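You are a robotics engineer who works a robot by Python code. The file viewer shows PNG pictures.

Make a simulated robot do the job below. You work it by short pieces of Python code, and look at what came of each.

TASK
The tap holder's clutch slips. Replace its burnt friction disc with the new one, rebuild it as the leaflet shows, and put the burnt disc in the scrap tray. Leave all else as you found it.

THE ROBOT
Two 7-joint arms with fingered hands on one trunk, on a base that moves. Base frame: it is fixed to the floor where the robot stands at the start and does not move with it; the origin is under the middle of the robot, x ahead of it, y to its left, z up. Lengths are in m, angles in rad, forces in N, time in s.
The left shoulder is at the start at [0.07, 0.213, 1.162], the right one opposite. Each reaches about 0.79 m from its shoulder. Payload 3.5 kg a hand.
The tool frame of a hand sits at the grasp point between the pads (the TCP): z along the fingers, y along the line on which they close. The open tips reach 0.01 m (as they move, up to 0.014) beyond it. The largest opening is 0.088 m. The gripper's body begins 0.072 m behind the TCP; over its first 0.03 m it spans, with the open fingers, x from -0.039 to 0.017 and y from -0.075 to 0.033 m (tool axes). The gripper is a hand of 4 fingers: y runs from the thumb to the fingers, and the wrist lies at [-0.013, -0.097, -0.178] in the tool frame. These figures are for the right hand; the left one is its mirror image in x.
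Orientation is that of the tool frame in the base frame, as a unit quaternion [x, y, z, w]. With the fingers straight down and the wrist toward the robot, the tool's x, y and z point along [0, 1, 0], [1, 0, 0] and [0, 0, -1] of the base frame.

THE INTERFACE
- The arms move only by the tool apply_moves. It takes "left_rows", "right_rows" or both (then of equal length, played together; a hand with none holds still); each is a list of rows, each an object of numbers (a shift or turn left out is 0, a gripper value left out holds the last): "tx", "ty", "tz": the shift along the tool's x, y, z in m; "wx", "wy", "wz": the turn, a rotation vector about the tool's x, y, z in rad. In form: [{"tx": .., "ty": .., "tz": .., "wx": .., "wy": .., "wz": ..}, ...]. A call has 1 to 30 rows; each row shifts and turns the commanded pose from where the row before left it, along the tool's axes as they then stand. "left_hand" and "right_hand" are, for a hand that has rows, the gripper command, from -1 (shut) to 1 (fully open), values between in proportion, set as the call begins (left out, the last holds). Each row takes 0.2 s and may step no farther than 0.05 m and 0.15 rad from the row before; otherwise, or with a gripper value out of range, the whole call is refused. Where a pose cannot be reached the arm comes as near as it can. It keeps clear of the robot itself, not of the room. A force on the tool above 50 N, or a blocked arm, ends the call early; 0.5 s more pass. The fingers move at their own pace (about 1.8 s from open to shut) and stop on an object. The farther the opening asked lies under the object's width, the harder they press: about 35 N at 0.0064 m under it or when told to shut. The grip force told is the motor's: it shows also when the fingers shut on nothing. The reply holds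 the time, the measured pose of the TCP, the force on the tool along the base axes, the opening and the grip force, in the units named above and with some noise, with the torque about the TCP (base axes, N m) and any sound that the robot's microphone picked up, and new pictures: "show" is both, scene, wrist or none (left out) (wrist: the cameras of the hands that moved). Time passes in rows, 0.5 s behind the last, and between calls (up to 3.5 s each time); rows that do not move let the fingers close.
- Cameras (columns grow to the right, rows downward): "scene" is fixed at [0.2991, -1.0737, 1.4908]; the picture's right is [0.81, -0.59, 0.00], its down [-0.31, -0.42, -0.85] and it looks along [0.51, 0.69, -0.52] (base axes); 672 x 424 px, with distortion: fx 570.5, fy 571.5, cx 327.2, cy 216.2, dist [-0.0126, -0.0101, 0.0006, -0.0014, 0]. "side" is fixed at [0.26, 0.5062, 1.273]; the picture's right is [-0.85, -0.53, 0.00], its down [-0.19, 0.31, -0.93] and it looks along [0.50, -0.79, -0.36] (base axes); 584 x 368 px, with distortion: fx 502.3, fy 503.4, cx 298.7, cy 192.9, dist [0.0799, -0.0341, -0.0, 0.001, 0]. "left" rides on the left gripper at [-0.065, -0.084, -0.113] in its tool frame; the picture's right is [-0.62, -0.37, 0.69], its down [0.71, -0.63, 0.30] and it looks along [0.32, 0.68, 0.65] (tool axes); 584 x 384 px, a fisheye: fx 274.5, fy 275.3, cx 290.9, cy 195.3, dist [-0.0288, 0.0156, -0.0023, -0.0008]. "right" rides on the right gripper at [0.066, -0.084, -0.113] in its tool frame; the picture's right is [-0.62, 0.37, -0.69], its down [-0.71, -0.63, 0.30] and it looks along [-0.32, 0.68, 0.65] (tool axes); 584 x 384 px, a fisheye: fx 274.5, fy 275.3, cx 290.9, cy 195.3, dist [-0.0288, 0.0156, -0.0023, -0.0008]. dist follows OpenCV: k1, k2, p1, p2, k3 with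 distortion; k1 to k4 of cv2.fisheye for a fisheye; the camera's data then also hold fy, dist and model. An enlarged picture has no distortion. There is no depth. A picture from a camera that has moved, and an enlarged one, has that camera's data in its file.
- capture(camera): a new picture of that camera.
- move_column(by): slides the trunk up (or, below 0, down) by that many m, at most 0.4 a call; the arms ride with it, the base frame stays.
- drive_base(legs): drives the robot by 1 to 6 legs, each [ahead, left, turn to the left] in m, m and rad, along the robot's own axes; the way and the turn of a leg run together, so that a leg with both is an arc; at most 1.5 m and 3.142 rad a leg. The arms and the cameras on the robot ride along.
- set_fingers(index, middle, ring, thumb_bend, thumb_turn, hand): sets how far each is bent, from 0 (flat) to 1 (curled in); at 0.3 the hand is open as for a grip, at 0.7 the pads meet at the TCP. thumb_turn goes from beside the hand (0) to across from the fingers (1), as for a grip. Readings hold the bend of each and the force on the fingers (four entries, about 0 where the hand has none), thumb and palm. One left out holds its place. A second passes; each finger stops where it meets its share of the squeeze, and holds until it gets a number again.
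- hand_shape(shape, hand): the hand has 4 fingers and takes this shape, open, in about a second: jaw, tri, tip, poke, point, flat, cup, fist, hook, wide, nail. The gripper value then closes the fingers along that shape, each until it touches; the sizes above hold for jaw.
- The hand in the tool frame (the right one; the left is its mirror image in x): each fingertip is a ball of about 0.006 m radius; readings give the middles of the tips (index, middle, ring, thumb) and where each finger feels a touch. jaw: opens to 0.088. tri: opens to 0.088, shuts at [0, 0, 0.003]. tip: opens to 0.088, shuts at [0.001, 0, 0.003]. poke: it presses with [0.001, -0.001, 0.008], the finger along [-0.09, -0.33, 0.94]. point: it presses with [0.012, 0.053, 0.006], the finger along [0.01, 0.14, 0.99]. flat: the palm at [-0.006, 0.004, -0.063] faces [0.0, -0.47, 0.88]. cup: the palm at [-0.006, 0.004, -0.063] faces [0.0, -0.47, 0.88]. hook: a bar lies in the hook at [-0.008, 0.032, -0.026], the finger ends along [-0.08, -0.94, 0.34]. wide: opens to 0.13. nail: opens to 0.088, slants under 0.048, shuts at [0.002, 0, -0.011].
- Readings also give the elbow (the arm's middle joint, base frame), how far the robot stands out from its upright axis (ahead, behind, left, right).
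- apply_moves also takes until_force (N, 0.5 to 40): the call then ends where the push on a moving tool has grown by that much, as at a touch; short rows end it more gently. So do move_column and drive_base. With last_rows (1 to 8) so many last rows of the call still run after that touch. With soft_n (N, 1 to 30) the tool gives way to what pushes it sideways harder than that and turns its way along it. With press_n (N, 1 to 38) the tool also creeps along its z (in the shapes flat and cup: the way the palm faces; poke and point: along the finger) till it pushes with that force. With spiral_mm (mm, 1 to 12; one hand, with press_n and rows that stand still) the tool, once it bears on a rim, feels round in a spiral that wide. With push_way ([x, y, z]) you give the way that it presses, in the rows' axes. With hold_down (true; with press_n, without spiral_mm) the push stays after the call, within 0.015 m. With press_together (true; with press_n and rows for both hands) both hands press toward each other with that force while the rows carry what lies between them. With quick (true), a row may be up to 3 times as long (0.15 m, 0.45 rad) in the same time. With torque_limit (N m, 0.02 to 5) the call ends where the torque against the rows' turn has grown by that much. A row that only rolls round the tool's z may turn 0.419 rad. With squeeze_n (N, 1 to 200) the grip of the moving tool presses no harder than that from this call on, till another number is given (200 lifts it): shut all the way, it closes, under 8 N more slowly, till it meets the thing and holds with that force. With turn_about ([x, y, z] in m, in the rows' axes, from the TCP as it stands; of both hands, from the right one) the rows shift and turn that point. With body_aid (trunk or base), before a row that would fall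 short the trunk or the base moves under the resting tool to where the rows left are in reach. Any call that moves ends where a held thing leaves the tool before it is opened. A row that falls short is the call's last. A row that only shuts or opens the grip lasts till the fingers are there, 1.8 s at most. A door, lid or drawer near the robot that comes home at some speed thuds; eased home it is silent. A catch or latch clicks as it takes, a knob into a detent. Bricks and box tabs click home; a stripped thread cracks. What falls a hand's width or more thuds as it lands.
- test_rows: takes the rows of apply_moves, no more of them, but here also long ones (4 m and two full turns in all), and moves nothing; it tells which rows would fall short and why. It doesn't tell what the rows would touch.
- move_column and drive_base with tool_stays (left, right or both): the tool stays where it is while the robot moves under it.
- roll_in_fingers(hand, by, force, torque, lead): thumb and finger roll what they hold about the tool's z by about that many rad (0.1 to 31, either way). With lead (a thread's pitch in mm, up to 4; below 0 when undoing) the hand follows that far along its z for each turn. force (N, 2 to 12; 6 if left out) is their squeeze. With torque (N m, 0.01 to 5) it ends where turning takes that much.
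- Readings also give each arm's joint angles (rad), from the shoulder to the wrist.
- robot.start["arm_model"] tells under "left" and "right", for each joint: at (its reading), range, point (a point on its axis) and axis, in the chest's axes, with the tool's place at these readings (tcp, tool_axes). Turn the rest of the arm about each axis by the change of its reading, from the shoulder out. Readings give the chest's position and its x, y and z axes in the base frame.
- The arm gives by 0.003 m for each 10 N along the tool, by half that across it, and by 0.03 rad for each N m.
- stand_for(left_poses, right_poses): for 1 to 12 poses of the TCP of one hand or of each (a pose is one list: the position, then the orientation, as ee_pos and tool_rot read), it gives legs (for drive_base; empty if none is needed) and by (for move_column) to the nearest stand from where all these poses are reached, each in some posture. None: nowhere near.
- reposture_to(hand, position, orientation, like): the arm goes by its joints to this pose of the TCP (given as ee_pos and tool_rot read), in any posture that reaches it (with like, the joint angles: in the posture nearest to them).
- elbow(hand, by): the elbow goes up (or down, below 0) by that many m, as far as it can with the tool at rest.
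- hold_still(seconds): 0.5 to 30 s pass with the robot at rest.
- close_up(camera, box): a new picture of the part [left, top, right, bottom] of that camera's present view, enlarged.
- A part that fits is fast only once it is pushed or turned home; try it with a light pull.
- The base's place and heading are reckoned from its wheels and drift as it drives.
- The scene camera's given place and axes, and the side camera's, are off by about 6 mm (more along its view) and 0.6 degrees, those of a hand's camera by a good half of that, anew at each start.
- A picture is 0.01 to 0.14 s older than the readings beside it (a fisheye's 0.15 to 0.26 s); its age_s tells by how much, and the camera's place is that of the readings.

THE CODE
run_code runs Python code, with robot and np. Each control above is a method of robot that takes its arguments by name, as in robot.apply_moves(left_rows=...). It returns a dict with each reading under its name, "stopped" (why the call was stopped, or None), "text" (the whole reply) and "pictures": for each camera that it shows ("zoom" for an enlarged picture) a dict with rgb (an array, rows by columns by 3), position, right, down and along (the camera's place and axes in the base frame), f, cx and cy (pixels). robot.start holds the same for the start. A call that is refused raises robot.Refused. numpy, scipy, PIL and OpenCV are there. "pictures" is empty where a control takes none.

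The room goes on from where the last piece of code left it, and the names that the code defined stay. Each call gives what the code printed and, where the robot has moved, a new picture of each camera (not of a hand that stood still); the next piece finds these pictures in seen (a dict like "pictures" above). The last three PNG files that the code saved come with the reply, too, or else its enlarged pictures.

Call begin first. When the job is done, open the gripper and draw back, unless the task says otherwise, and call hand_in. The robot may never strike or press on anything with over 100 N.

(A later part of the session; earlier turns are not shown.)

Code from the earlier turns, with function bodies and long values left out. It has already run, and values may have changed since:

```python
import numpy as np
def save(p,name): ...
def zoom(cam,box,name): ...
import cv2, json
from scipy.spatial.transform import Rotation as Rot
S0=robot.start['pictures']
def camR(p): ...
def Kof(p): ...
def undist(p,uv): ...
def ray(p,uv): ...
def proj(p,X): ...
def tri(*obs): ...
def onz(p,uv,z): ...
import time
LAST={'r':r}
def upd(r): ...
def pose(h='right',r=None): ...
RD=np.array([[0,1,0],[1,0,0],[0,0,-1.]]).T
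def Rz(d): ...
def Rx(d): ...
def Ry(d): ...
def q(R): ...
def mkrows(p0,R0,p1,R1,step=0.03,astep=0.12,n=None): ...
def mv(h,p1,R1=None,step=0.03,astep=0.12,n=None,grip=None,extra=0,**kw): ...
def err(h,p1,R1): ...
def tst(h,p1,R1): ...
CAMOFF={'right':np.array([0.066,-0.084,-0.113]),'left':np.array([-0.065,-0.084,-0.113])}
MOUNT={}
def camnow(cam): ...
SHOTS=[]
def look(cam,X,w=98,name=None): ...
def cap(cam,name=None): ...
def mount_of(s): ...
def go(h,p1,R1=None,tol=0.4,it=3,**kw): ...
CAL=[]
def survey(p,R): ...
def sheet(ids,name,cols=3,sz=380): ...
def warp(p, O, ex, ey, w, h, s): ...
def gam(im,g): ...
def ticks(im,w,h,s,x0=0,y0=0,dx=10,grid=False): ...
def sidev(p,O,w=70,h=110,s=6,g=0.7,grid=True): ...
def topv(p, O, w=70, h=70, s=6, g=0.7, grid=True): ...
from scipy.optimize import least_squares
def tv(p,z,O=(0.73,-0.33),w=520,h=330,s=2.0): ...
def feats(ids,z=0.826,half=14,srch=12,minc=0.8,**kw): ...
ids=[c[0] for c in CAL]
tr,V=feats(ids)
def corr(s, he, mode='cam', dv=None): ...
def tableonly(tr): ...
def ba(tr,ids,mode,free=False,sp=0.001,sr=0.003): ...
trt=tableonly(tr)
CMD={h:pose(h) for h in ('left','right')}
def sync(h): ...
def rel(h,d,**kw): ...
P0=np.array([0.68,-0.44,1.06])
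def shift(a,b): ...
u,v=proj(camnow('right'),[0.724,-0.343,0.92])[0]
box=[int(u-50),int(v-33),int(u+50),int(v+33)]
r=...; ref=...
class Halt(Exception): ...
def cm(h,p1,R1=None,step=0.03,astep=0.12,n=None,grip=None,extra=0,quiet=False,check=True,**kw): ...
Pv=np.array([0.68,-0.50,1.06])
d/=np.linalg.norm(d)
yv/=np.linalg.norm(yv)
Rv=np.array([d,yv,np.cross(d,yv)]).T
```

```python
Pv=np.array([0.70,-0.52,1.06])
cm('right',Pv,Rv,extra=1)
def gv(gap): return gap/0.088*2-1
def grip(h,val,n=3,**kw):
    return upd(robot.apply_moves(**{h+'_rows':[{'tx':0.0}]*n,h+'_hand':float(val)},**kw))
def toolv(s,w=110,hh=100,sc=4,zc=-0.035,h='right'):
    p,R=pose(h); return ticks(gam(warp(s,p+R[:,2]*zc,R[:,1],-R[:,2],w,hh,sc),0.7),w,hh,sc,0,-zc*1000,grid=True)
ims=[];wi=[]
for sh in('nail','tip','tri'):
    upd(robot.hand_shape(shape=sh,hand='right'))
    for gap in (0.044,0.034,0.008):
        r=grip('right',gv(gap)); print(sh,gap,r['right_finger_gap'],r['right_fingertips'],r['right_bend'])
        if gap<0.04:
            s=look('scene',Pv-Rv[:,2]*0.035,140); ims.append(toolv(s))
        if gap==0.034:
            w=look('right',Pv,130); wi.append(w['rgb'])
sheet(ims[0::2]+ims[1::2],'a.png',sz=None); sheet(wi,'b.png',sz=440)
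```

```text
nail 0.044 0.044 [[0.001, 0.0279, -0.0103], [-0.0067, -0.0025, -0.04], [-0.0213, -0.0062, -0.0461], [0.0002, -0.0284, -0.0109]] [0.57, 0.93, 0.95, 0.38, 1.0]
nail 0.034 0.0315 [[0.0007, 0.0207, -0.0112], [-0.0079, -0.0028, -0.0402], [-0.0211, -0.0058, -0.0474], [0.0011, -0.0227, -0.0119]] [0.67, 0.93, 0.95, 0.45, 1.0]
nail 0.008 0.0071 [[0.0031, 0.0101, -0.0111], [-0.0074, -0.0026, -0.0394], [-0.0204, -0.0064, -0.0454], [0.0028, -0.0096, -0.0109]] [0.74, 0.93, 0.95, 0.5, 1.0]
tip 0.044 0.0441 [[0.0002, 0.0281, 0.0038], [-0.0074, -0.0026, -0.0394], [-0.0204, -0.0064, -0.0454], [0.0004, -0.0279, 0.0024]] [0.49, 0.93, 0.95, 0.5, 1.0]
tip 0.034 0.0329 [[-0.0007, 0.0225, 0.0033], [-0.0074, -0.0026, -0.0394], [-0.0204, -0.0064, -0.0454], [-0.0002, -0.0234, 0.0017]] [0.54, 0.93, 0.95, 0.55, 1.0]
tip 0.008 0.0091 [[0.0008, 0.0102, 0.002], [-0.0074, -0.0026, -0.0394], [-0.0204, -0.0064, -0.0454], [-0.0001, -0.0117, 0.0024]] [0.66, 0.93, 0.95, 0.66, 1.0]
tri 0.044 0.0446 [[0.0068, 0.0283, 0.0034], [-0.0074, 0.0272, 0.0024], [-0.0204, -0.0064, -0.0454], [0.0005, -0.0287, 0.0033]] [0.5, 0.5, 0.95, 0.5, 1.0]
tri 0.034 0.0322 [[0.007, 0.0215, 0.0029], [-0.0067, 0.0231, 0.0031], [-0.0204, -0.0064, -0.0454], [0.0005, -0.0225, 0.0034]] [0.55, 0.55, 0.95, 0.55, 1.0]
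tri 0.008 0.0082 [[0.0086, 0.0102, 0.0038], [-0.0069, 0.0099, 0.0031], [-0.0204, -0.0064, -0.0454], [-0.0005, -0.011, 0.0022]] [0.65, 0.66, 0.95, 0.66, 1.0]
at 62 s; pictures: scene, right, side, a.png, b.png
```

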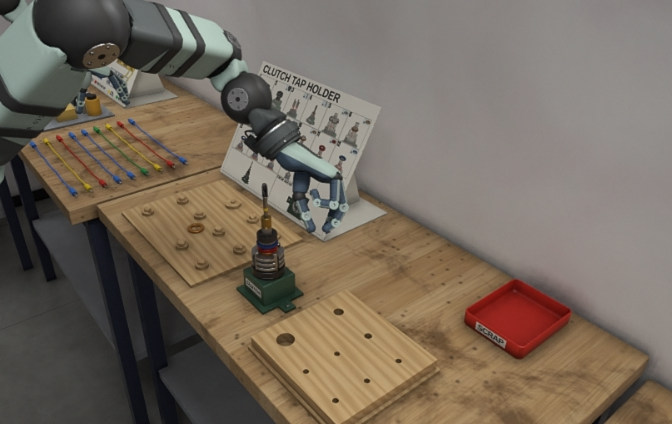

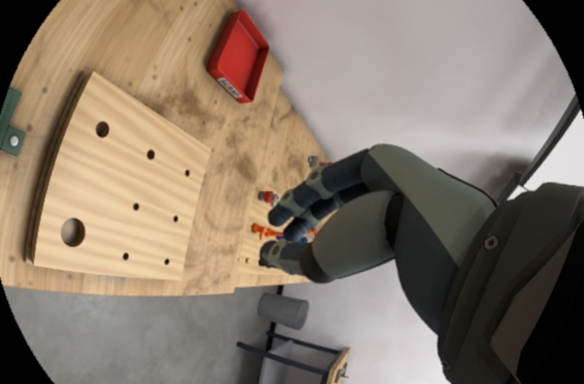

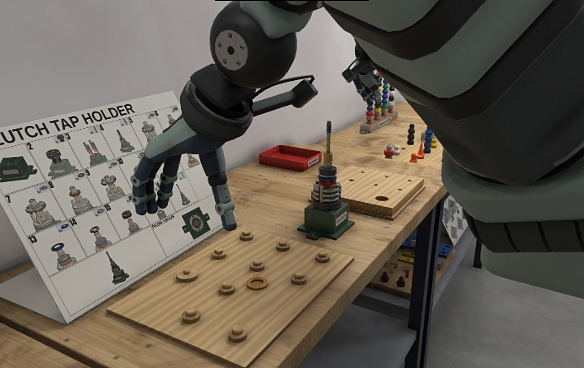

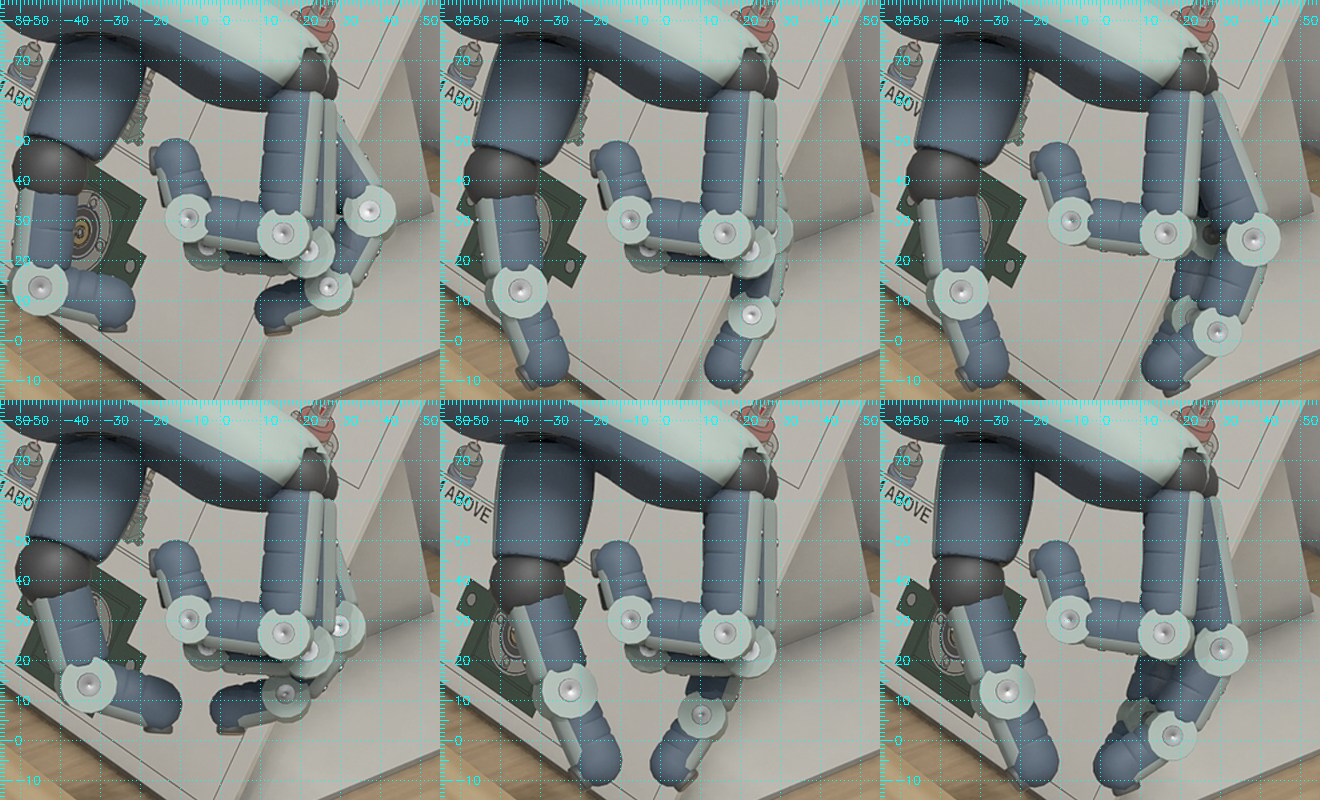

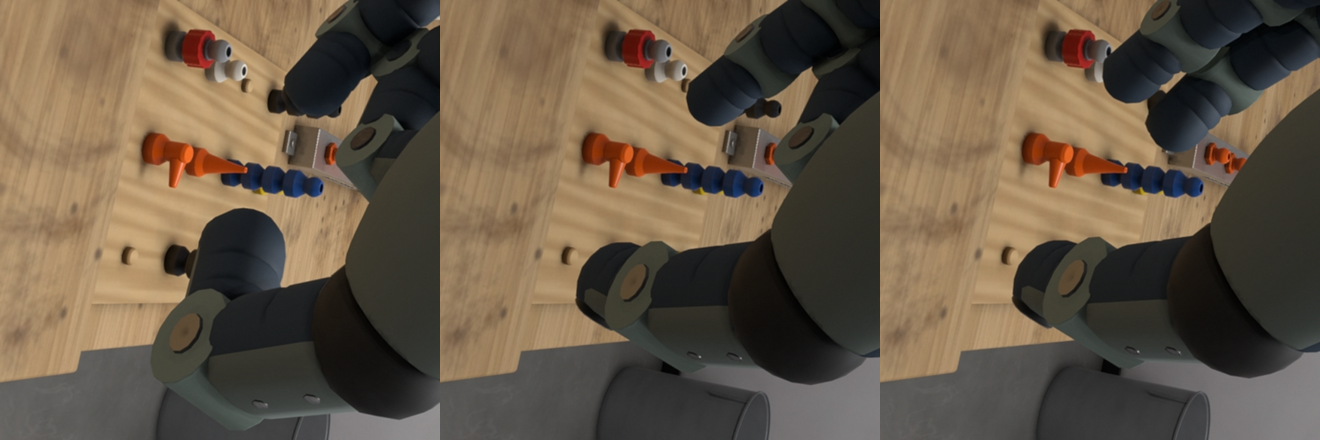

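```python
sync('left')
cm('left',[0.74,0.29,1.13],RD)
print(LAST['r']['left_elbow'],LAST['r']['chest position'])
RW=Rz(47)@RD
grip('right',gv(0.05))
cm('right',[0.70,-0.47,1.10],RD)
r=cm('right',[0.70,-0.43,1.10],RW)
print(r['right_joint angles'],r['right_elbow'],r['chest position'])
for p in ([0.724,-0.343,1.12],[0.724,-0.343,0.90],[0.66,-0.21,0.84],[0.83,-0.205,0.84],[0.83,-0.12,0.84],[0.82,-0.035,0.84],[0.74,-0.035,0.84],[0.73,0.045,0.84],[0.765,-0.485,0.88],[0.765,-0.56,0.9],[0.70,-0.56,0.9]):
    print(p,tst('right',np.array(p),RW).split('\n')[0])
```

```text
[0.3816, 0.3685, 1.3186] [0.2221, -0.0759, 1.1624]
[2.644, 1.119, 0.752, 1.599, 1.075, -0.642, -1.77] [0.3797, -0.5453, 1.2819] [0.2198, -0.0771, 1.1621]
[0.724, -0.343, 1.12] every row is in reach
[0.724, -0.343, 0.9] every row is in reach
[0.66, -0.21, 0.84] every row is in reach
[0.83, -0.205, 0.84] every row is in reach
[0.83, -0.12, 0.84] every row is in reach
[0.82, -0.035, 0.84] every row is in reach
[0.74, -0.035, 0.84] every row is in reach
[0.73, 0.045, 0.84] every row is in reach
[0.765, -0.485, 0.88] every row is in reach
[0.765, -0.56, 0.9] every row is in reach
[0.7, -0.56, 0.9] every row is in reach
at 70 s; pictures: scene, right, left, side
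```

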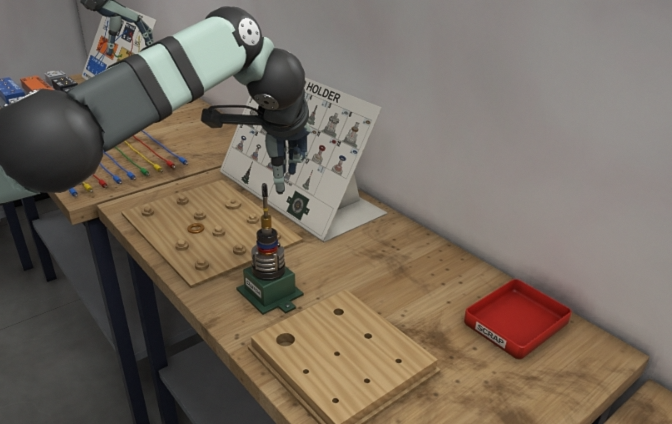

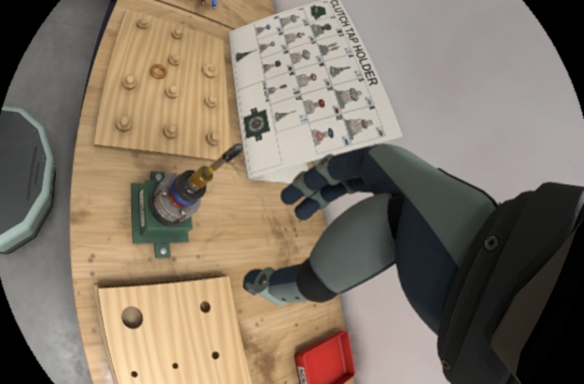

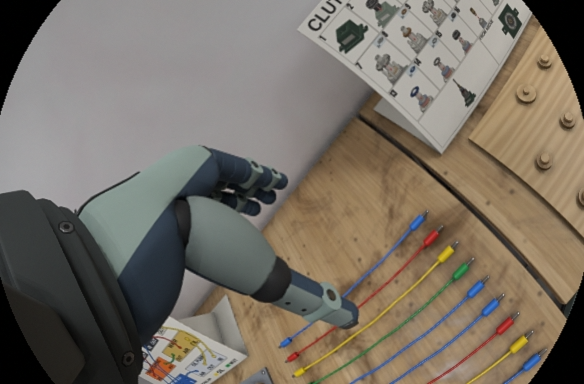

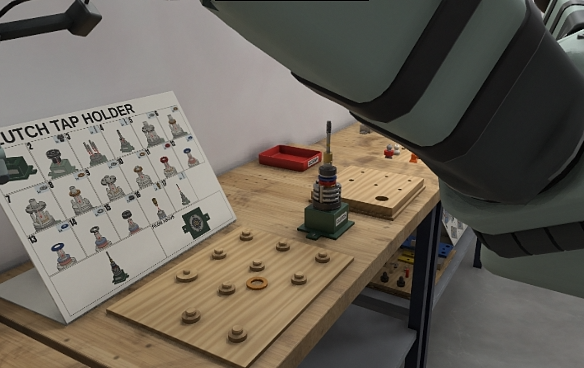

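```python
r=upd(robot.elbow(hand='left',by=0.12)); print(r['left_elbow'],r['left_joint angles'],r['stopped'])
sync('left')
SV=[]
def shot2(X,w=220):
    s=look('right',X,w); SV.append(s['id']); return s
shot2([0.72,-0.34,0.86]); shot2([0.72,-0.54,0.85]); shot2([0.74,-0.15,0.83],170)
cm('right',[0.72,-0.50,1.10],RW); cm('right',[0.74,-0.56,1.0],RW,extra=1); shot2([0.73,-0.48,0.85],260); shot2([0.72,-0.37,0.83],200)
cm('right',[0.74,-0.50,1.10],RW)
cm('right',[0.724,-0.343,1.12],RW,extra=1); shot2([0.72,-0.34,0.84],220);shot2([0.72,-0.16,0.84],170);shot2([0.72,-0.52,0.85],170)
cm('right',[0.70,-0.2,1.12],RW); cm('right',[0.70,-0.2,1.0],RW,extra=1); shot2([0.74,-0.16,0.83],240); shot2([0.72,-0.34,0.86],200)
cm('right',[0.70,-0.05,1.0],RW,extra=1); shot2([0.74,-0.05,0.83],240)
sheet(SV,'a.png',cols=4,sz=320)
```

```text
[0.3765, 0.2354, 1.4255] [2.911, 0.319, -0.278, 1.775, -0.028, -0.452, -0.414] None
note: off by (array([-2.7, -3. ,  0. ]), array([ 0.3199, -0.126 ,  0.4326]))
note: off by (array([ 3.4,  1.7, -1.9]), array([-0.1486, -0.0646, -0.4397]))
at 85 s; pictures: scene, right, side, a.png
```

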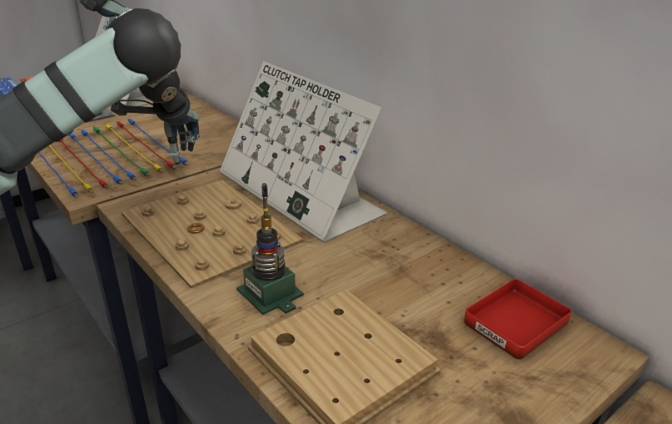

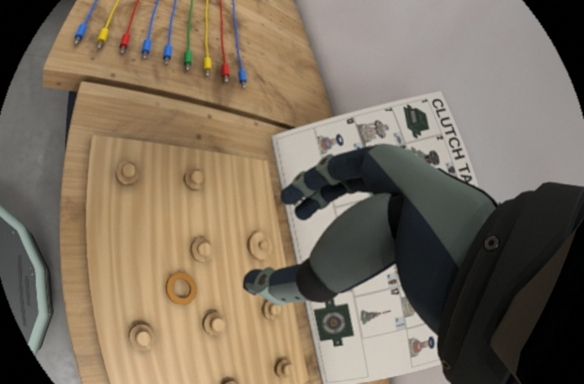

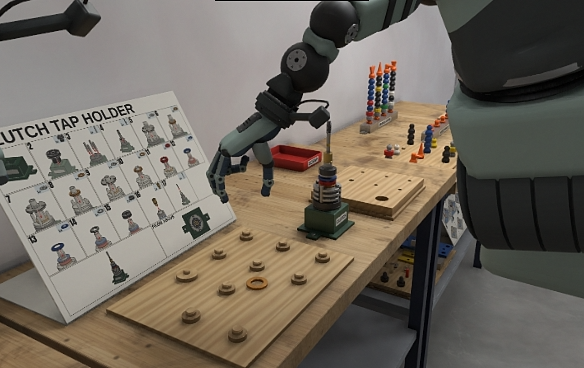

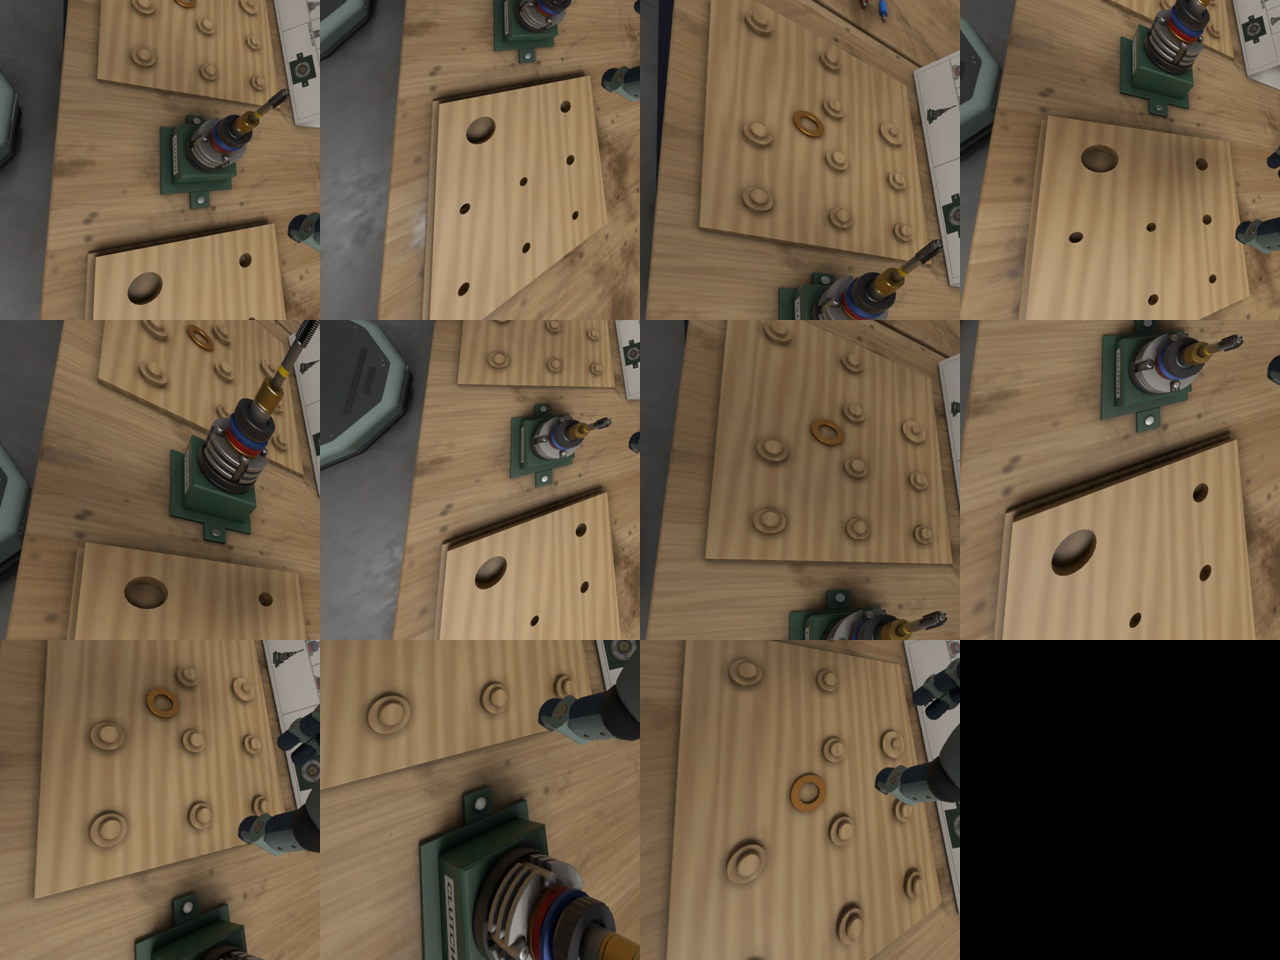

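```python
fx=[look('scene',[0.72,-0.38,0.83],170)['id'],look('scene',[0.78,-0.45,0.83],200)['id']]
ids=[c[0] for c in CAL]+SV
tr,V=feats(ids,z=0.8235,O=(0.74,-0.30),w=760,h=360,srch=10)
def tableonly(tr):
    out=[]
    for X,ob in tr:
        if -0.255<X[1] and X[0]<0.88 and X[0]>0.595: continue
        if -0.412<X[1]<-0.27 and 0.665<X[0]<0.80: continue
        if X[1]<-0.43 and 0.83>X[0]>0.615: continue
        if X[0]<0.595 or (X[0]>0.88 and X[1]>-0.28) or X[1]>0.07: continue
        out.append((X,ob))
    return out
trt=tableonly(tr); print(len(trt),[sum(any(o[0]==i for o in t[1]) for t in trt) for i in ids])
t0=time.time()
for mode in ('cam','tcp'):
    x,e,fr=ba(trt,ids,mode,True,0.0009,0.002); print(mode,'t',x[:3]*1000,'r',np.degrees(x[3:6]),'z',x[6],'med',e,fr)
    D=x[7:].reshape(-1,6); print(D[:,:3].std(0)*1000,np.degrees(D[:,3:].std(0)))
    if mode=='cam': XC=x
    else: XT=x
print(time.time()-t0)
```

```text
285 [57, 77, 128, 100, 143, 42, 170, 167, 47, 141, 103, 197, 51, 163, 41, 46, 6]
cam t [-1.5036 -5.9527 -0.4222] r [ 0.0402 -0.2961  0.4543] z 0.8201820872109525 med 0.0984942822922162 0.9755807027992853
[0.6386 0.5488 0.572 ] [0.0897 0.0487 0.0489]
tcp t [-1.0121 -6.254  -0.5054] r [-0.1516 -0.2599  0.5218] z 0.820730479735096 med 0.09727526783349184 0.9755807027992853
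[0.2582 0.7784 0.5886] [0.0788 0.0475 0.0632]
10.239902257919312
at 85 s; pictures: 168_zoom.png, 169_zoom.png
```

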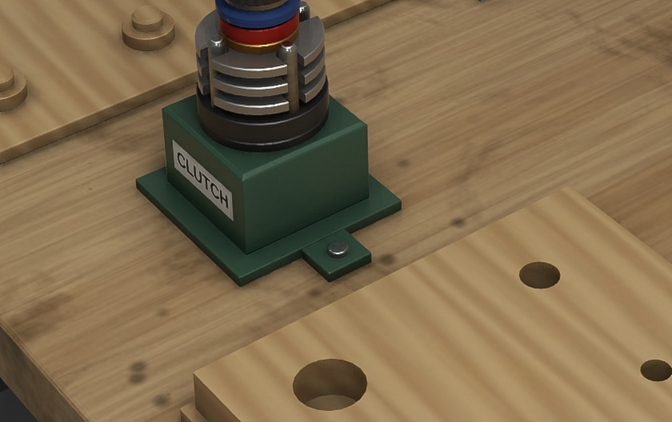

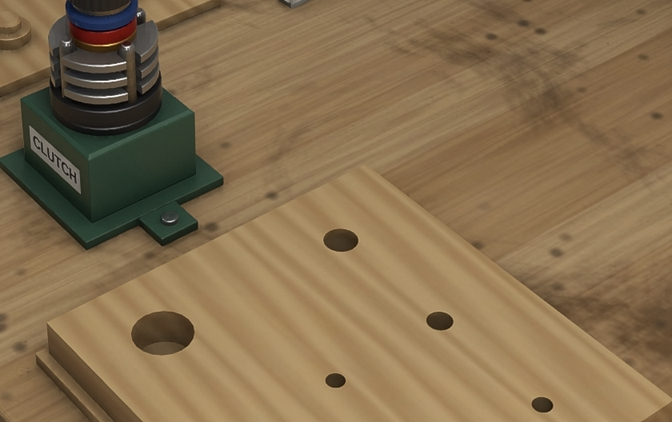

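```python
HE=XC[:6].copy(); DV={i:XC[7+6*j:13+6*j] for j,i in enumerate(ids)}
for a,b in CAL: DV[b]=DV[a]
def C(i): 
    s=SHOTS[i] if isinstance(i,(int,np.integer)) else i
    if s['cam']=='right': return corr(s,HE,'cam',DV.get(s['id']))
    if s['cam'] in FIX: 
        c=dict(s); dv=FIX[s['cam']]; Rc=Rot.from_rotvec(dv[3:]).as_matrix()@camR(s); c.update(position=s['position']+dv[:3],right=Rc[:,0],down=Rc[:,1],along=Rc[:,2]); return c
    return s
FIX={}
def latdir(p,O):
    d=np.array(O)-p['position']; d[2]=0; d/=np.linalg.norm(d); return np.cross(d,[0,0,1]),d
def silh(p,O,r,hh=2,srch=3,s=10):
    # lateral offset (mm) of a vertical cylinder's two outlines near O
    ex,d=latdir(p,O); w=2*(r+srch+1)
    im=warp(p,O,ex,[0,0,1],w,hh,s).astype(np.float32).mean(0); im=cv2.GaussianBlur(im[None],(0,0),1.5)[0]
    g=np.linalg.norm(np.gradient(im,axis=0),axis=1); xs=np.arange(len(g))/s-w/2; o=[]
    for sg in(-1,1):
        m=np.abs(xs-sg*r)<srch; k=np.argmax(g*m); o.append(xs[k]+0.5*(g[k-1]-g[k+1])/(g[k-1]-2*g[k]+g[k+1])/s)
    return (o[0]+o[1])/2,(o[1]-o[0]),ex
AX=np.array([0.724,-0.343])
for it in range(2):
  for zz,rr in((0.975,8.2),(1.013,3.5)):
    A=[];b=[]
    for i in [c[1] for c in CAL[:4]]+[SV[0],SV[4]]:
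        p=C(i); O=[*AX,zz]; uv=proj(p,O)[0]
        if not(20<uv[0]<564 and 20<uv[1]<564): continue
        m,wd,ex=silh(p,O,rr); A.append(ex[:2]); b.append(m)
        if it: print(i,zz,round(m,2),round(wd,2),ex)
    dd=np.linalg.lstsq(np.array(A),np.array(b),rcond=None)[0]; print(zz,AX+dd/1000)
    if zz<1: AX=AX+dd/1000
def unwrap(p,ax,r,z0,z1,s=8,ang=50):
    ex,d=latdir(p,[*ax,z0]); a0=np.arctan2(-d[1],-d[0]); A=a0+np.radians(np.linspace(-ang,ang,130)); Z=z1-np.arange(int((z1-z0)*1000*s))/s/1000
    G=np.stack([ax[0]+r/1000*np.cos(A)[None]+0*Z[:,None],ax[1]+r/1000*np.sin(A)[None]+0*Z[:,None],Z[:,None]+0*A[None]],-1)
    uv=proj(p,G.reshape(-1,3)).reshape(len(Z),len(A),2).astype(np.float32)
    return ticks(gam(cv2.remap(p['rgb'],uv[...,0],uv[...,1],cv2.INTER_CUBIC),0.7),130/s,(z1-z0)*1000,s,0,(z0+z1)*500,dx=5)
sheet([unwrap(C(CAL[k][1]),AX,r,0.875,0.99,7) for r in(8.2,17,18,28) for k in (0,2)],'a.png',cols=8,sz=None)
```

```text
0.975 [ 0.7241 -0.3416]
1.013 [ 0.7293 -0.3341]
4 0.975 0.16 17.92 [ 0.2005 -0.9797  0.    ]
6 0.975 0.02 18.3 [ 0.2792 -0.9602  0.    ]
8 0.975 -0.13 12.02 [ 0.7487 -0.6629  0.    ]
10 0.975 0.57 14.23 [ 0.9686 -0.2488  0.    ]
24 0.975 -1.79 16.15 [ 0.6426 -0.7662  0.    ]
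28 0.975 0.42 11.25 [ 0.9338 -0.3578  0.    ]
0.975 [ 0.7243 -0.3411]
6 1.013 0.45 7.71 [ 0.2815 -0.9595  0.    ]
24 1.013 -2.12 8.27 [ 0.6435 -0.7654  0.    ]
28 1.013 2.24 5.86 [ 0.9337 -0.358   0.    ]
1.013 [ 0.7261 -0.3397]
at 85 s; pictures: a.png
```

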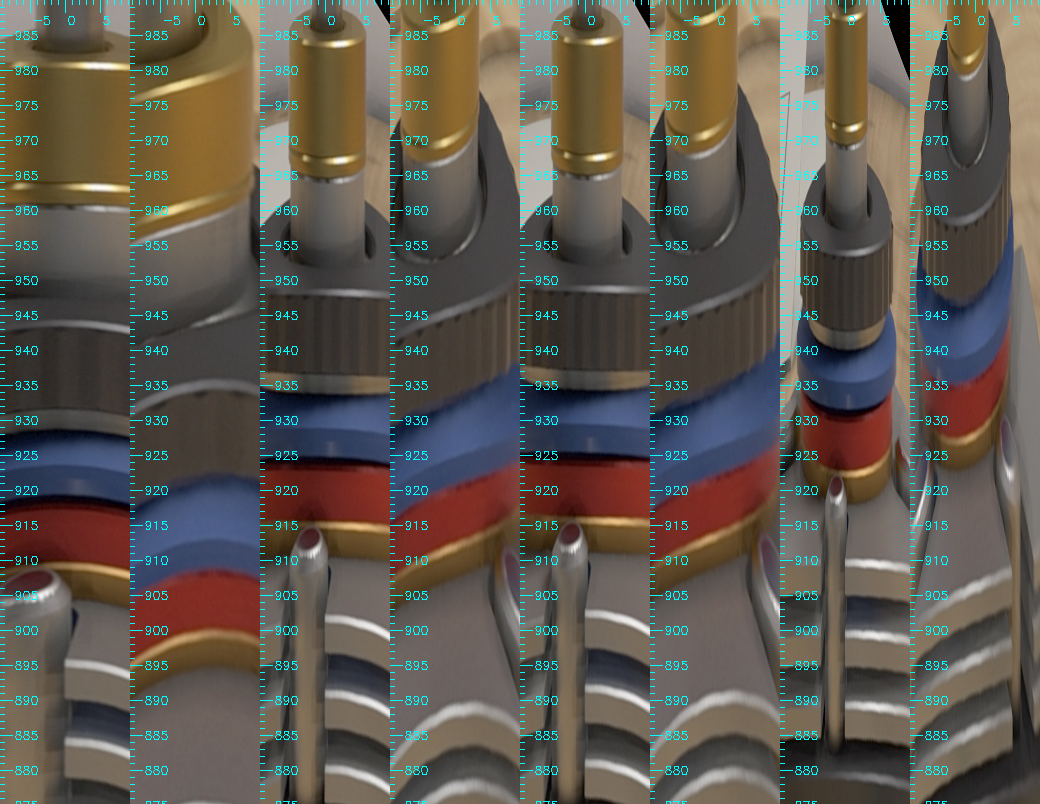

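```python
vs=[4,6,8,10,24,28]
sheet([sidev(C(i),[*AX,0.975],40,70,5.4) for i in vs],'a.png',cols=6,sz=None)
sheet([topv(C(i),[*AX,0.981],40,40,8) for i in (6,8,10,12,14,29)],'b.png',cols=3,sz=None)
print([(i,latdir(C(i),[*AX,0.975])[0]) for i in vs])
```

```text
[(4, array([ 0.2023, -0.9793,  0.    ])), (6, array([ 0.2815, -0.9595,  0.    ])), (8, array([ 0.7492, -0.6623,  0.    ])), (10, array([ 0.9684, -0.2495,  0.    ])), (24, array([ 0.6435, -0.7654,  0.    ])), (28, array([ 0.9337, -0.358 ,  0.    ]))]
at 85 s; pictures: a.png, b.png
```

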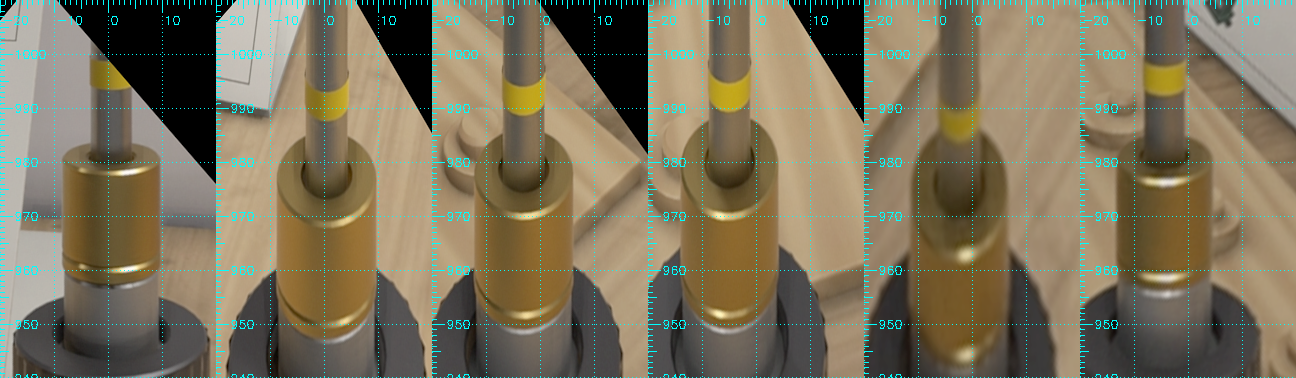

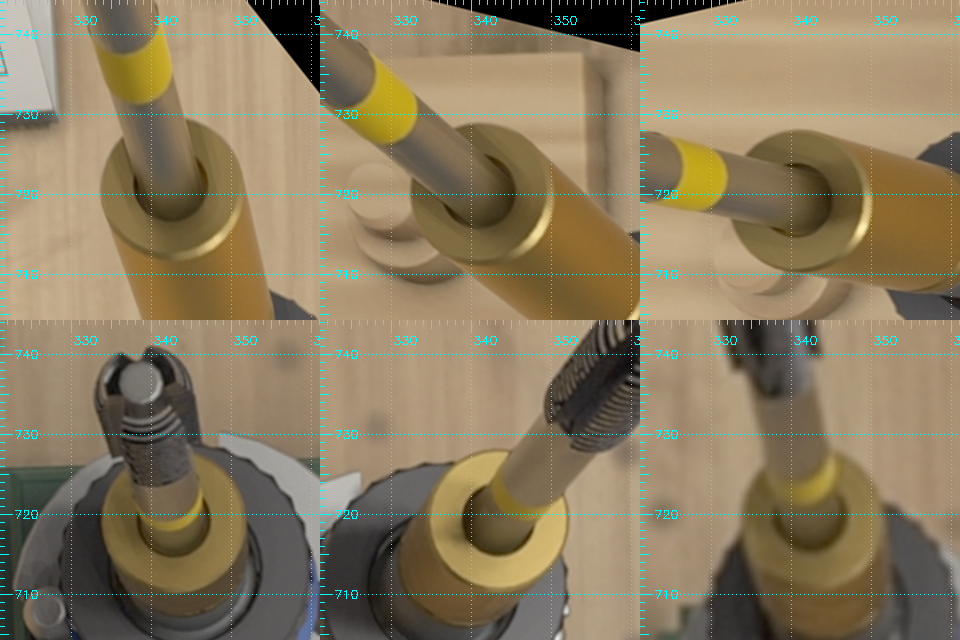

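```python
AX=np.array([0.7187,-0.3427])
sheet([unwrap(C(CAL[k][1]),AX,r,0.872,0.986,7) for r in(9,17,18,28) for k in (0,2)],'a.png',cols=8,sz=None)
sheet([sidev(C(4),[*AX,0.925],70,110,7,grid=False),sidev(C(2 if 0 else 3),[*AX,1.0],30,110,7,grid=False),sidev(C(28),[*AX,1.0],30,110,7,grid=False)],'b.png',sz=None)
sheet([topv(C(i),[*AX,0.9085],70,70,6) for i in (12,14,29)],'c.png',cols=3,sz=None)
```

```text
at 85 s; pictures: a.png, b.png, c.png
```

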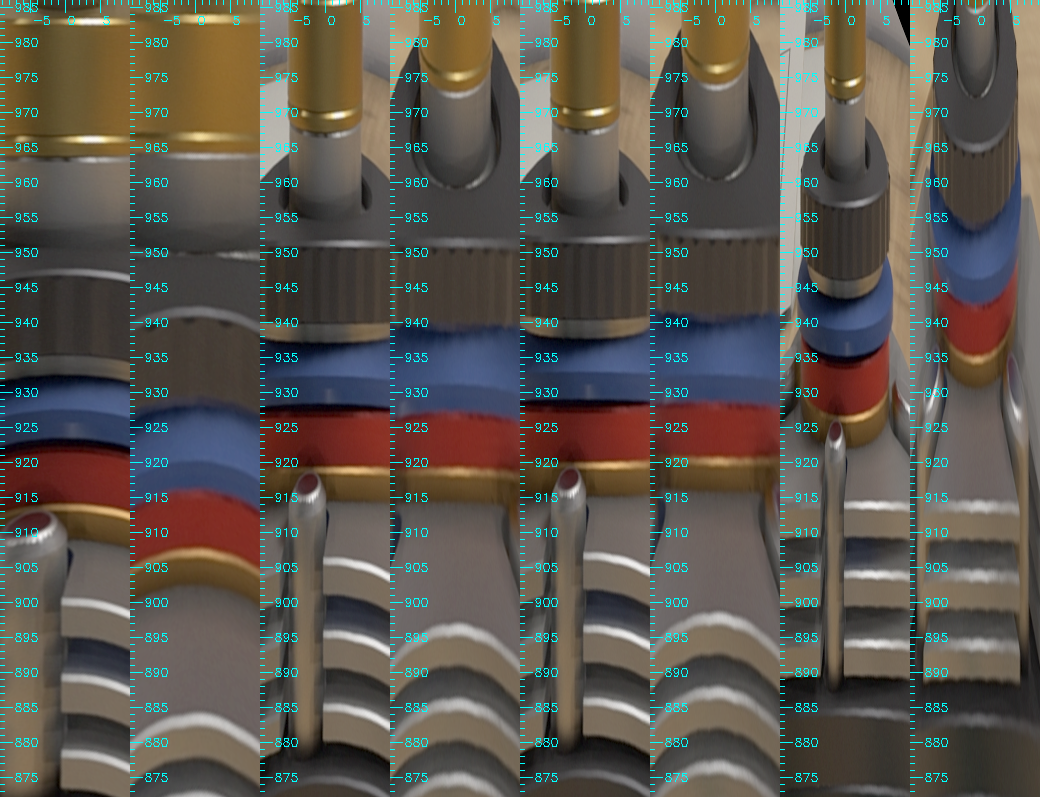

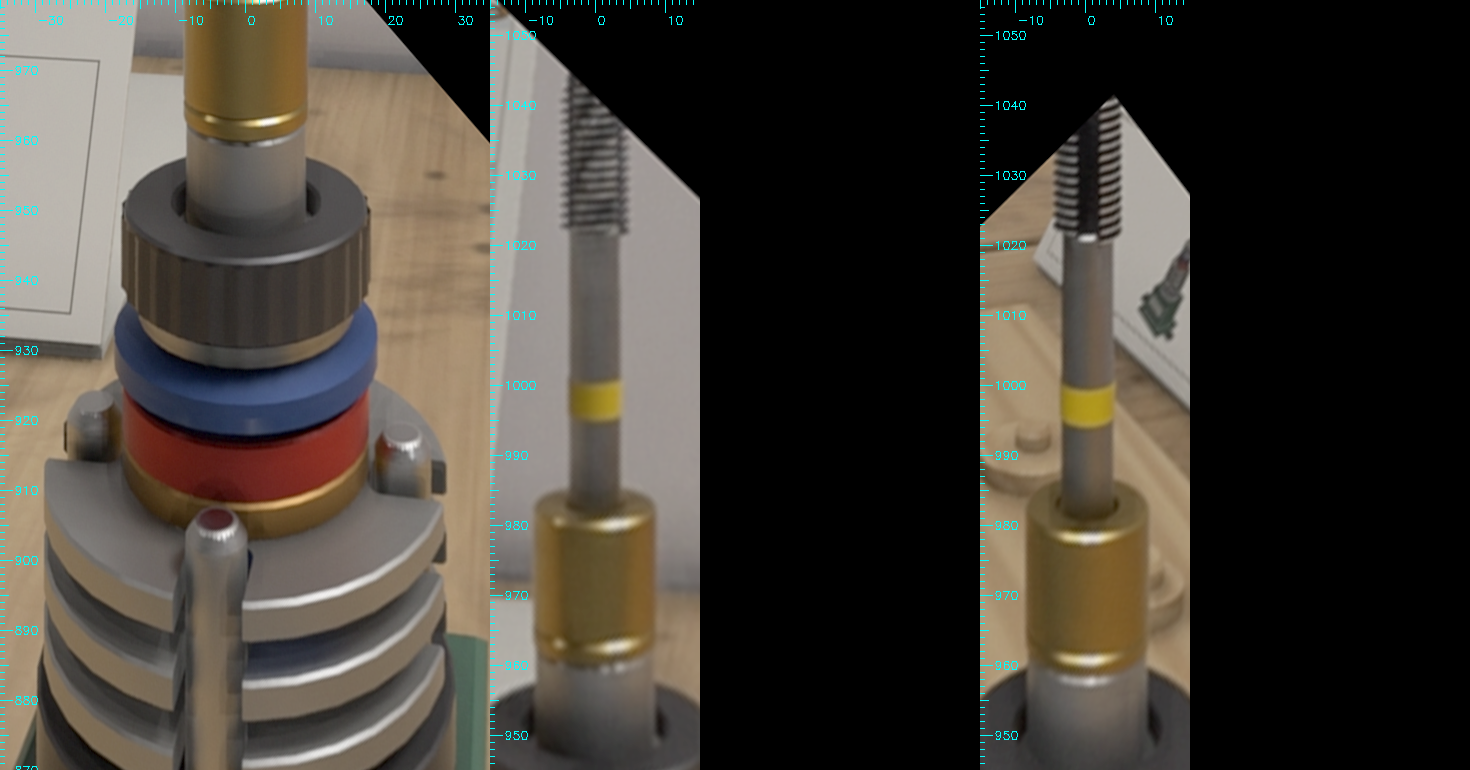

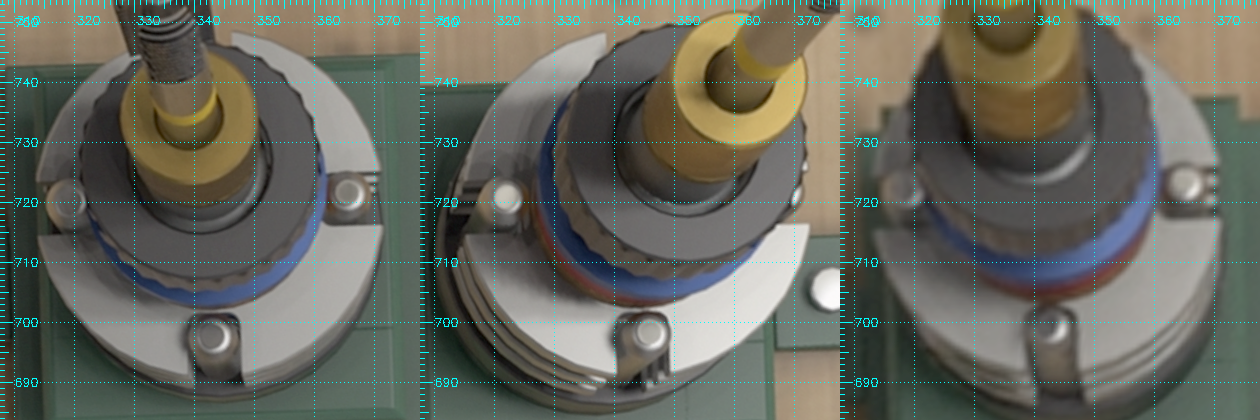

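```python
print(SV)
sheet([topv(C(i),[0.71,-0.16,0.824],140,140,3.2) for i in (26,30,32)],'a.png',cols=3,sz=None)
sheet([topv(C(i),[0.72,-0.53,0.845],140,140,3.2) for i in (25,27,31)],'b.png',cols=3,sz=None)
sheet([topv(C(i),[0.76,-0.08,0.840],300,220,2.2,grid=False) for i in (34,32)],'c.png',cols=2,sz=None)
```

```text
[24, 25, 26, 27, 28, 29, 30, 31, 32, 33, 34]
at 85 s; pictures: a.png, b.png, c.png
```

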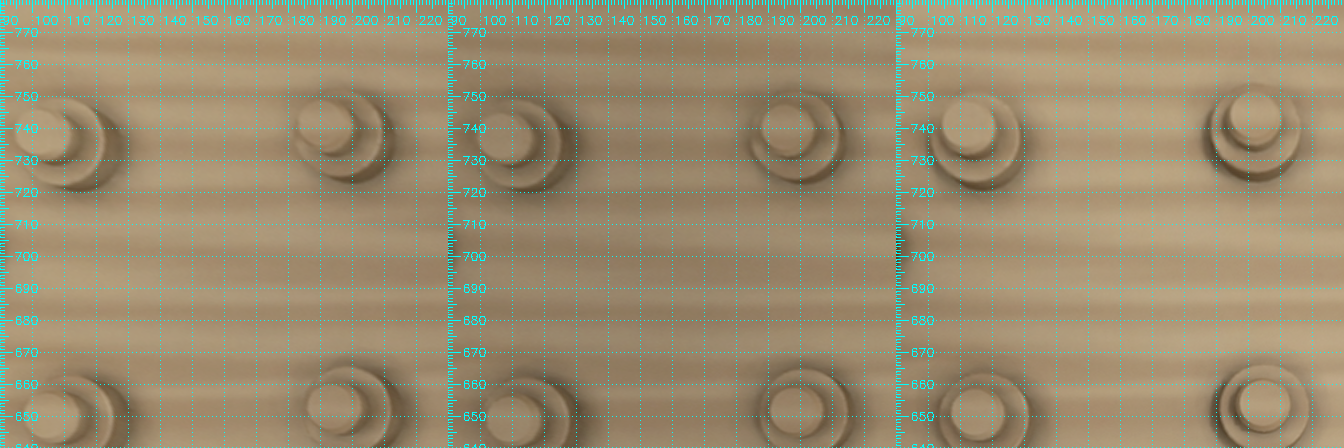

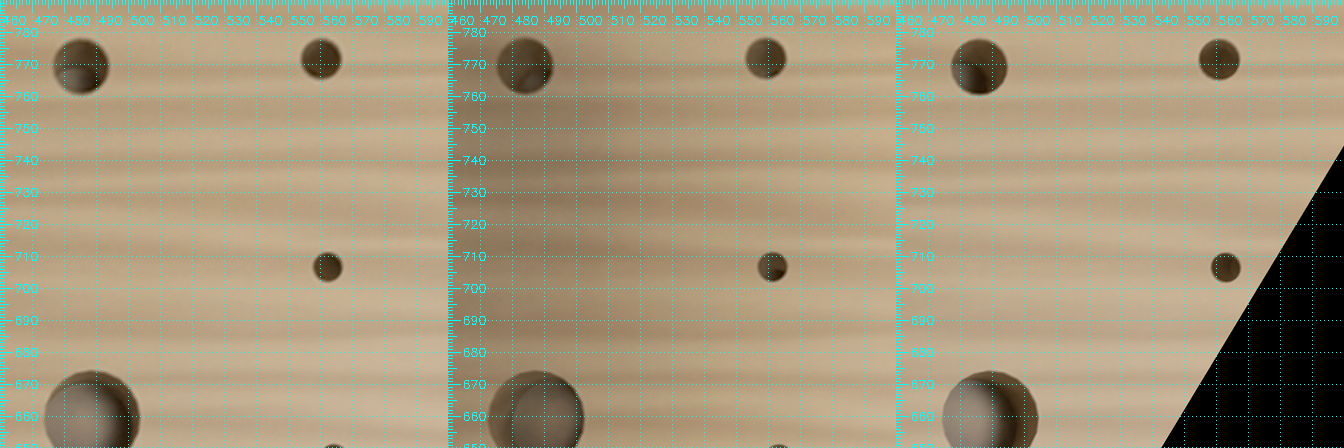

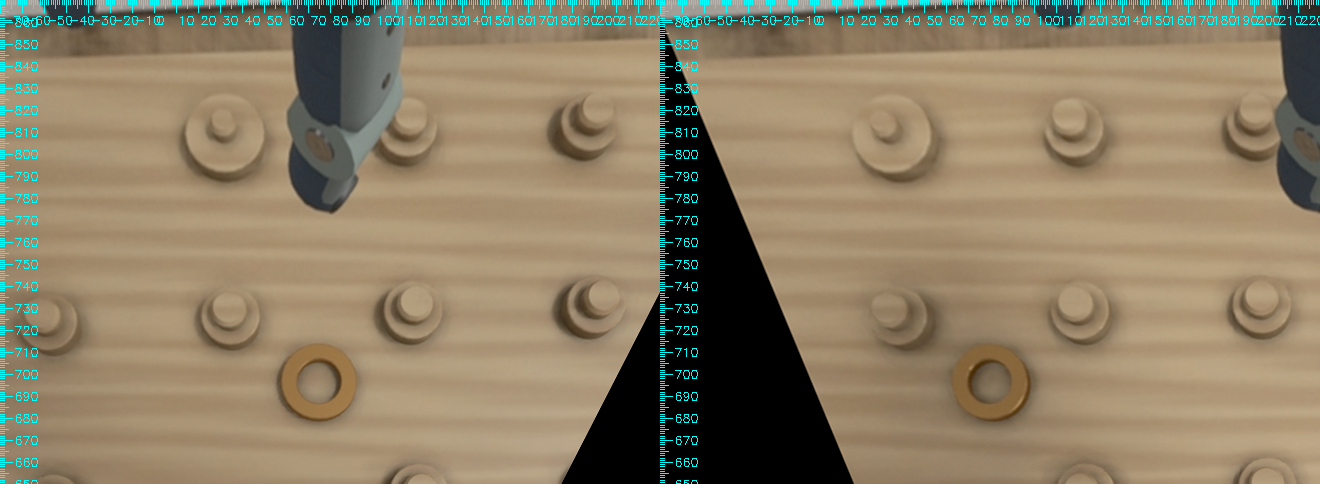

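```python
def edgepts(p,c,r,srch,n=72,ang=None,sig=0.25):
    # edge points near a horizontal circle (c in m, r and srch in mm); returns pixel points
    ex,d=latdir(p,c); a0=np.arctan2(-d[1],-d[0])
    A=np.linspace(-180,180,n,endpoint=False)
    if ang is not None: A=np.array([a for a in A if any(lo<=a<=hi for lo,hi in ang)])
    A=a0+np.radians(A); rs=r+np.arange(-srch-0.6,srch+0.61,0.1)
    prof=0
    for da in np.radians([-1.2,0,1.2]):
        G=np.array(c)+np.stack([np.cos(A+da)[:,None]*rs/1000,np.sin(A+da)[:,None]*rs/1000,0*A[:,None]*rs],-1)
        uv=proj(p,G.reshape(-1,3)).reshape(len(A),len(rs),2).astype(np.float32)
        prof=prof+np.sqrt(cv2.remap(p['rgb'].astype(np.float32),uv[...,0],uv[...,1],cv2.INTER_LINEAR)+5)
    from scipy.ndimage import gaussian_filter1d
    g=np.linalg.norm(gaussian_filter1d(prof,sig/0.1,axis=1,order=1,mode='nearest'),axis=2); g[:,:6]=0; g[:,-6:]=0
    k=g.argmax(1); H,W=p['rgb'].shape[:2]
    P=np.array(c)+np.c_[np.cos(A)*rs[k]/1000,np.sin(A)*rs[k]/1000,0*A]; uv=proj(p,P)
    ok=(k>6)&(k<len(rs)-7)&(uv[:,0]>3)&(uv[:,0]<W-4)&(uv[:,1]>3)&(uv[:,1]<H-4)
    return uv[ok]
def rays(p,uv):
    n=undist(p,uv); return np.c_[n,np.ones(len(n))]@camR(p).T
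def fitc(views,c,r,free='xyzr',srch=(2,1.2,0.7),ang=None):
    x=np.array([*np.array(c)*1000,r],float); m=np.array([k in free for k in 'xyzr'])
    for s in srch:
        E=[(p,edgepts(p,x[:3]/1000,x[3],s,ang=ang)) for p in views]; E=[(p['position']*1000,rays(p,e)) for p,e in E if len(e)]
        def f(v):
            y=x.copy(); y[m]=v; o=[]
            for P,d in E:
                X=P+d*((y[2]-P[2])/d[:,2])[:,None]; o.append(np.linalg.norm(X[:,:2]-y[:2],axis=1)-y[3])
            return np.concatenate(o)
        R=least_squares(f,x[m],loss='cauchy',f_scale=0.25); x[m]=R.x
    return x,round(float(np.median(np.abs(R.fun))),2),round(float(np.mean(np.abs(R.fun)<0.3)),2)
def drawc(im,O,w,h,s,c,r,col=(255,0,0)):
    for a in np.radians(np.arange(0,360,6)):
        u=(-(c[1]-O[1])*1000+w/2+r*np.cos(a))*s; v=(h/2-(c[0]-O[0])*1000+r*np.sin(a))*s
        cv2.circle(im,(int(round(u)),int(round(v))),1,col,-1)
    return im
HV=[C(i) for i in (25,27,31)]
for c,r in (([0.7695,-0.485,0.845],9),([0.772,-0.560,0.845],6.5),([0.707,-0.562,0.845],4.7),([0.659,-0.489,0.845],15)): print('hole',fitc(HV,c,r))
PV=[C(i) for i in (32,34,30,26)]
print('disc',fitc(PV[:2],[0.692,-0.070,0.830],17.5),fitc(PV[:2],[0.692,-0.070,0.830],10.3))
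print('peg',fitc(PV[:2],[0.730,-0.1165,0.847],8),fitc(PV[:2],[0.728,-0.1165,0.837],13))
sheet([topv(C(i),[0.73,-0.1165,z],50,50,6,g=1.0) for z in (0.846,0.836) for i in (32,34,30,26)],'a.png',cols=4,sz=None)
```

```text
hole (array([ 768.0502, -484.9305,  847.8598,    8.5374]), 0.1, 0.93)
hole (array([ 770.305 , -559.4075,  847.9476,    6.1402]), 0.1, 0.95)
hole (array([ 705.8716, -561.458 ,  847.8466,    4.4307]), 0.1, 0.94)
hole (array([ 658.9203, -488.3541,  847.7076,   14.8033]), 0.1, 1.0)
disc (array([694.8185, -69.0538, 826.5734,  17.0599]), 0.33, 0.47) (array([693.2856, -71.0213, 829.6081,  10.5854]), 0.29, 0.5)
peg (array([ 728.3964, -117.1574,  847.3015,    7.7985]), 0.09, 0.78) (array([ 729.0223, -117.2516,  834.8925,   13.3289]), 0.19, 0.69)
at 85 s; pictures: a.png
```

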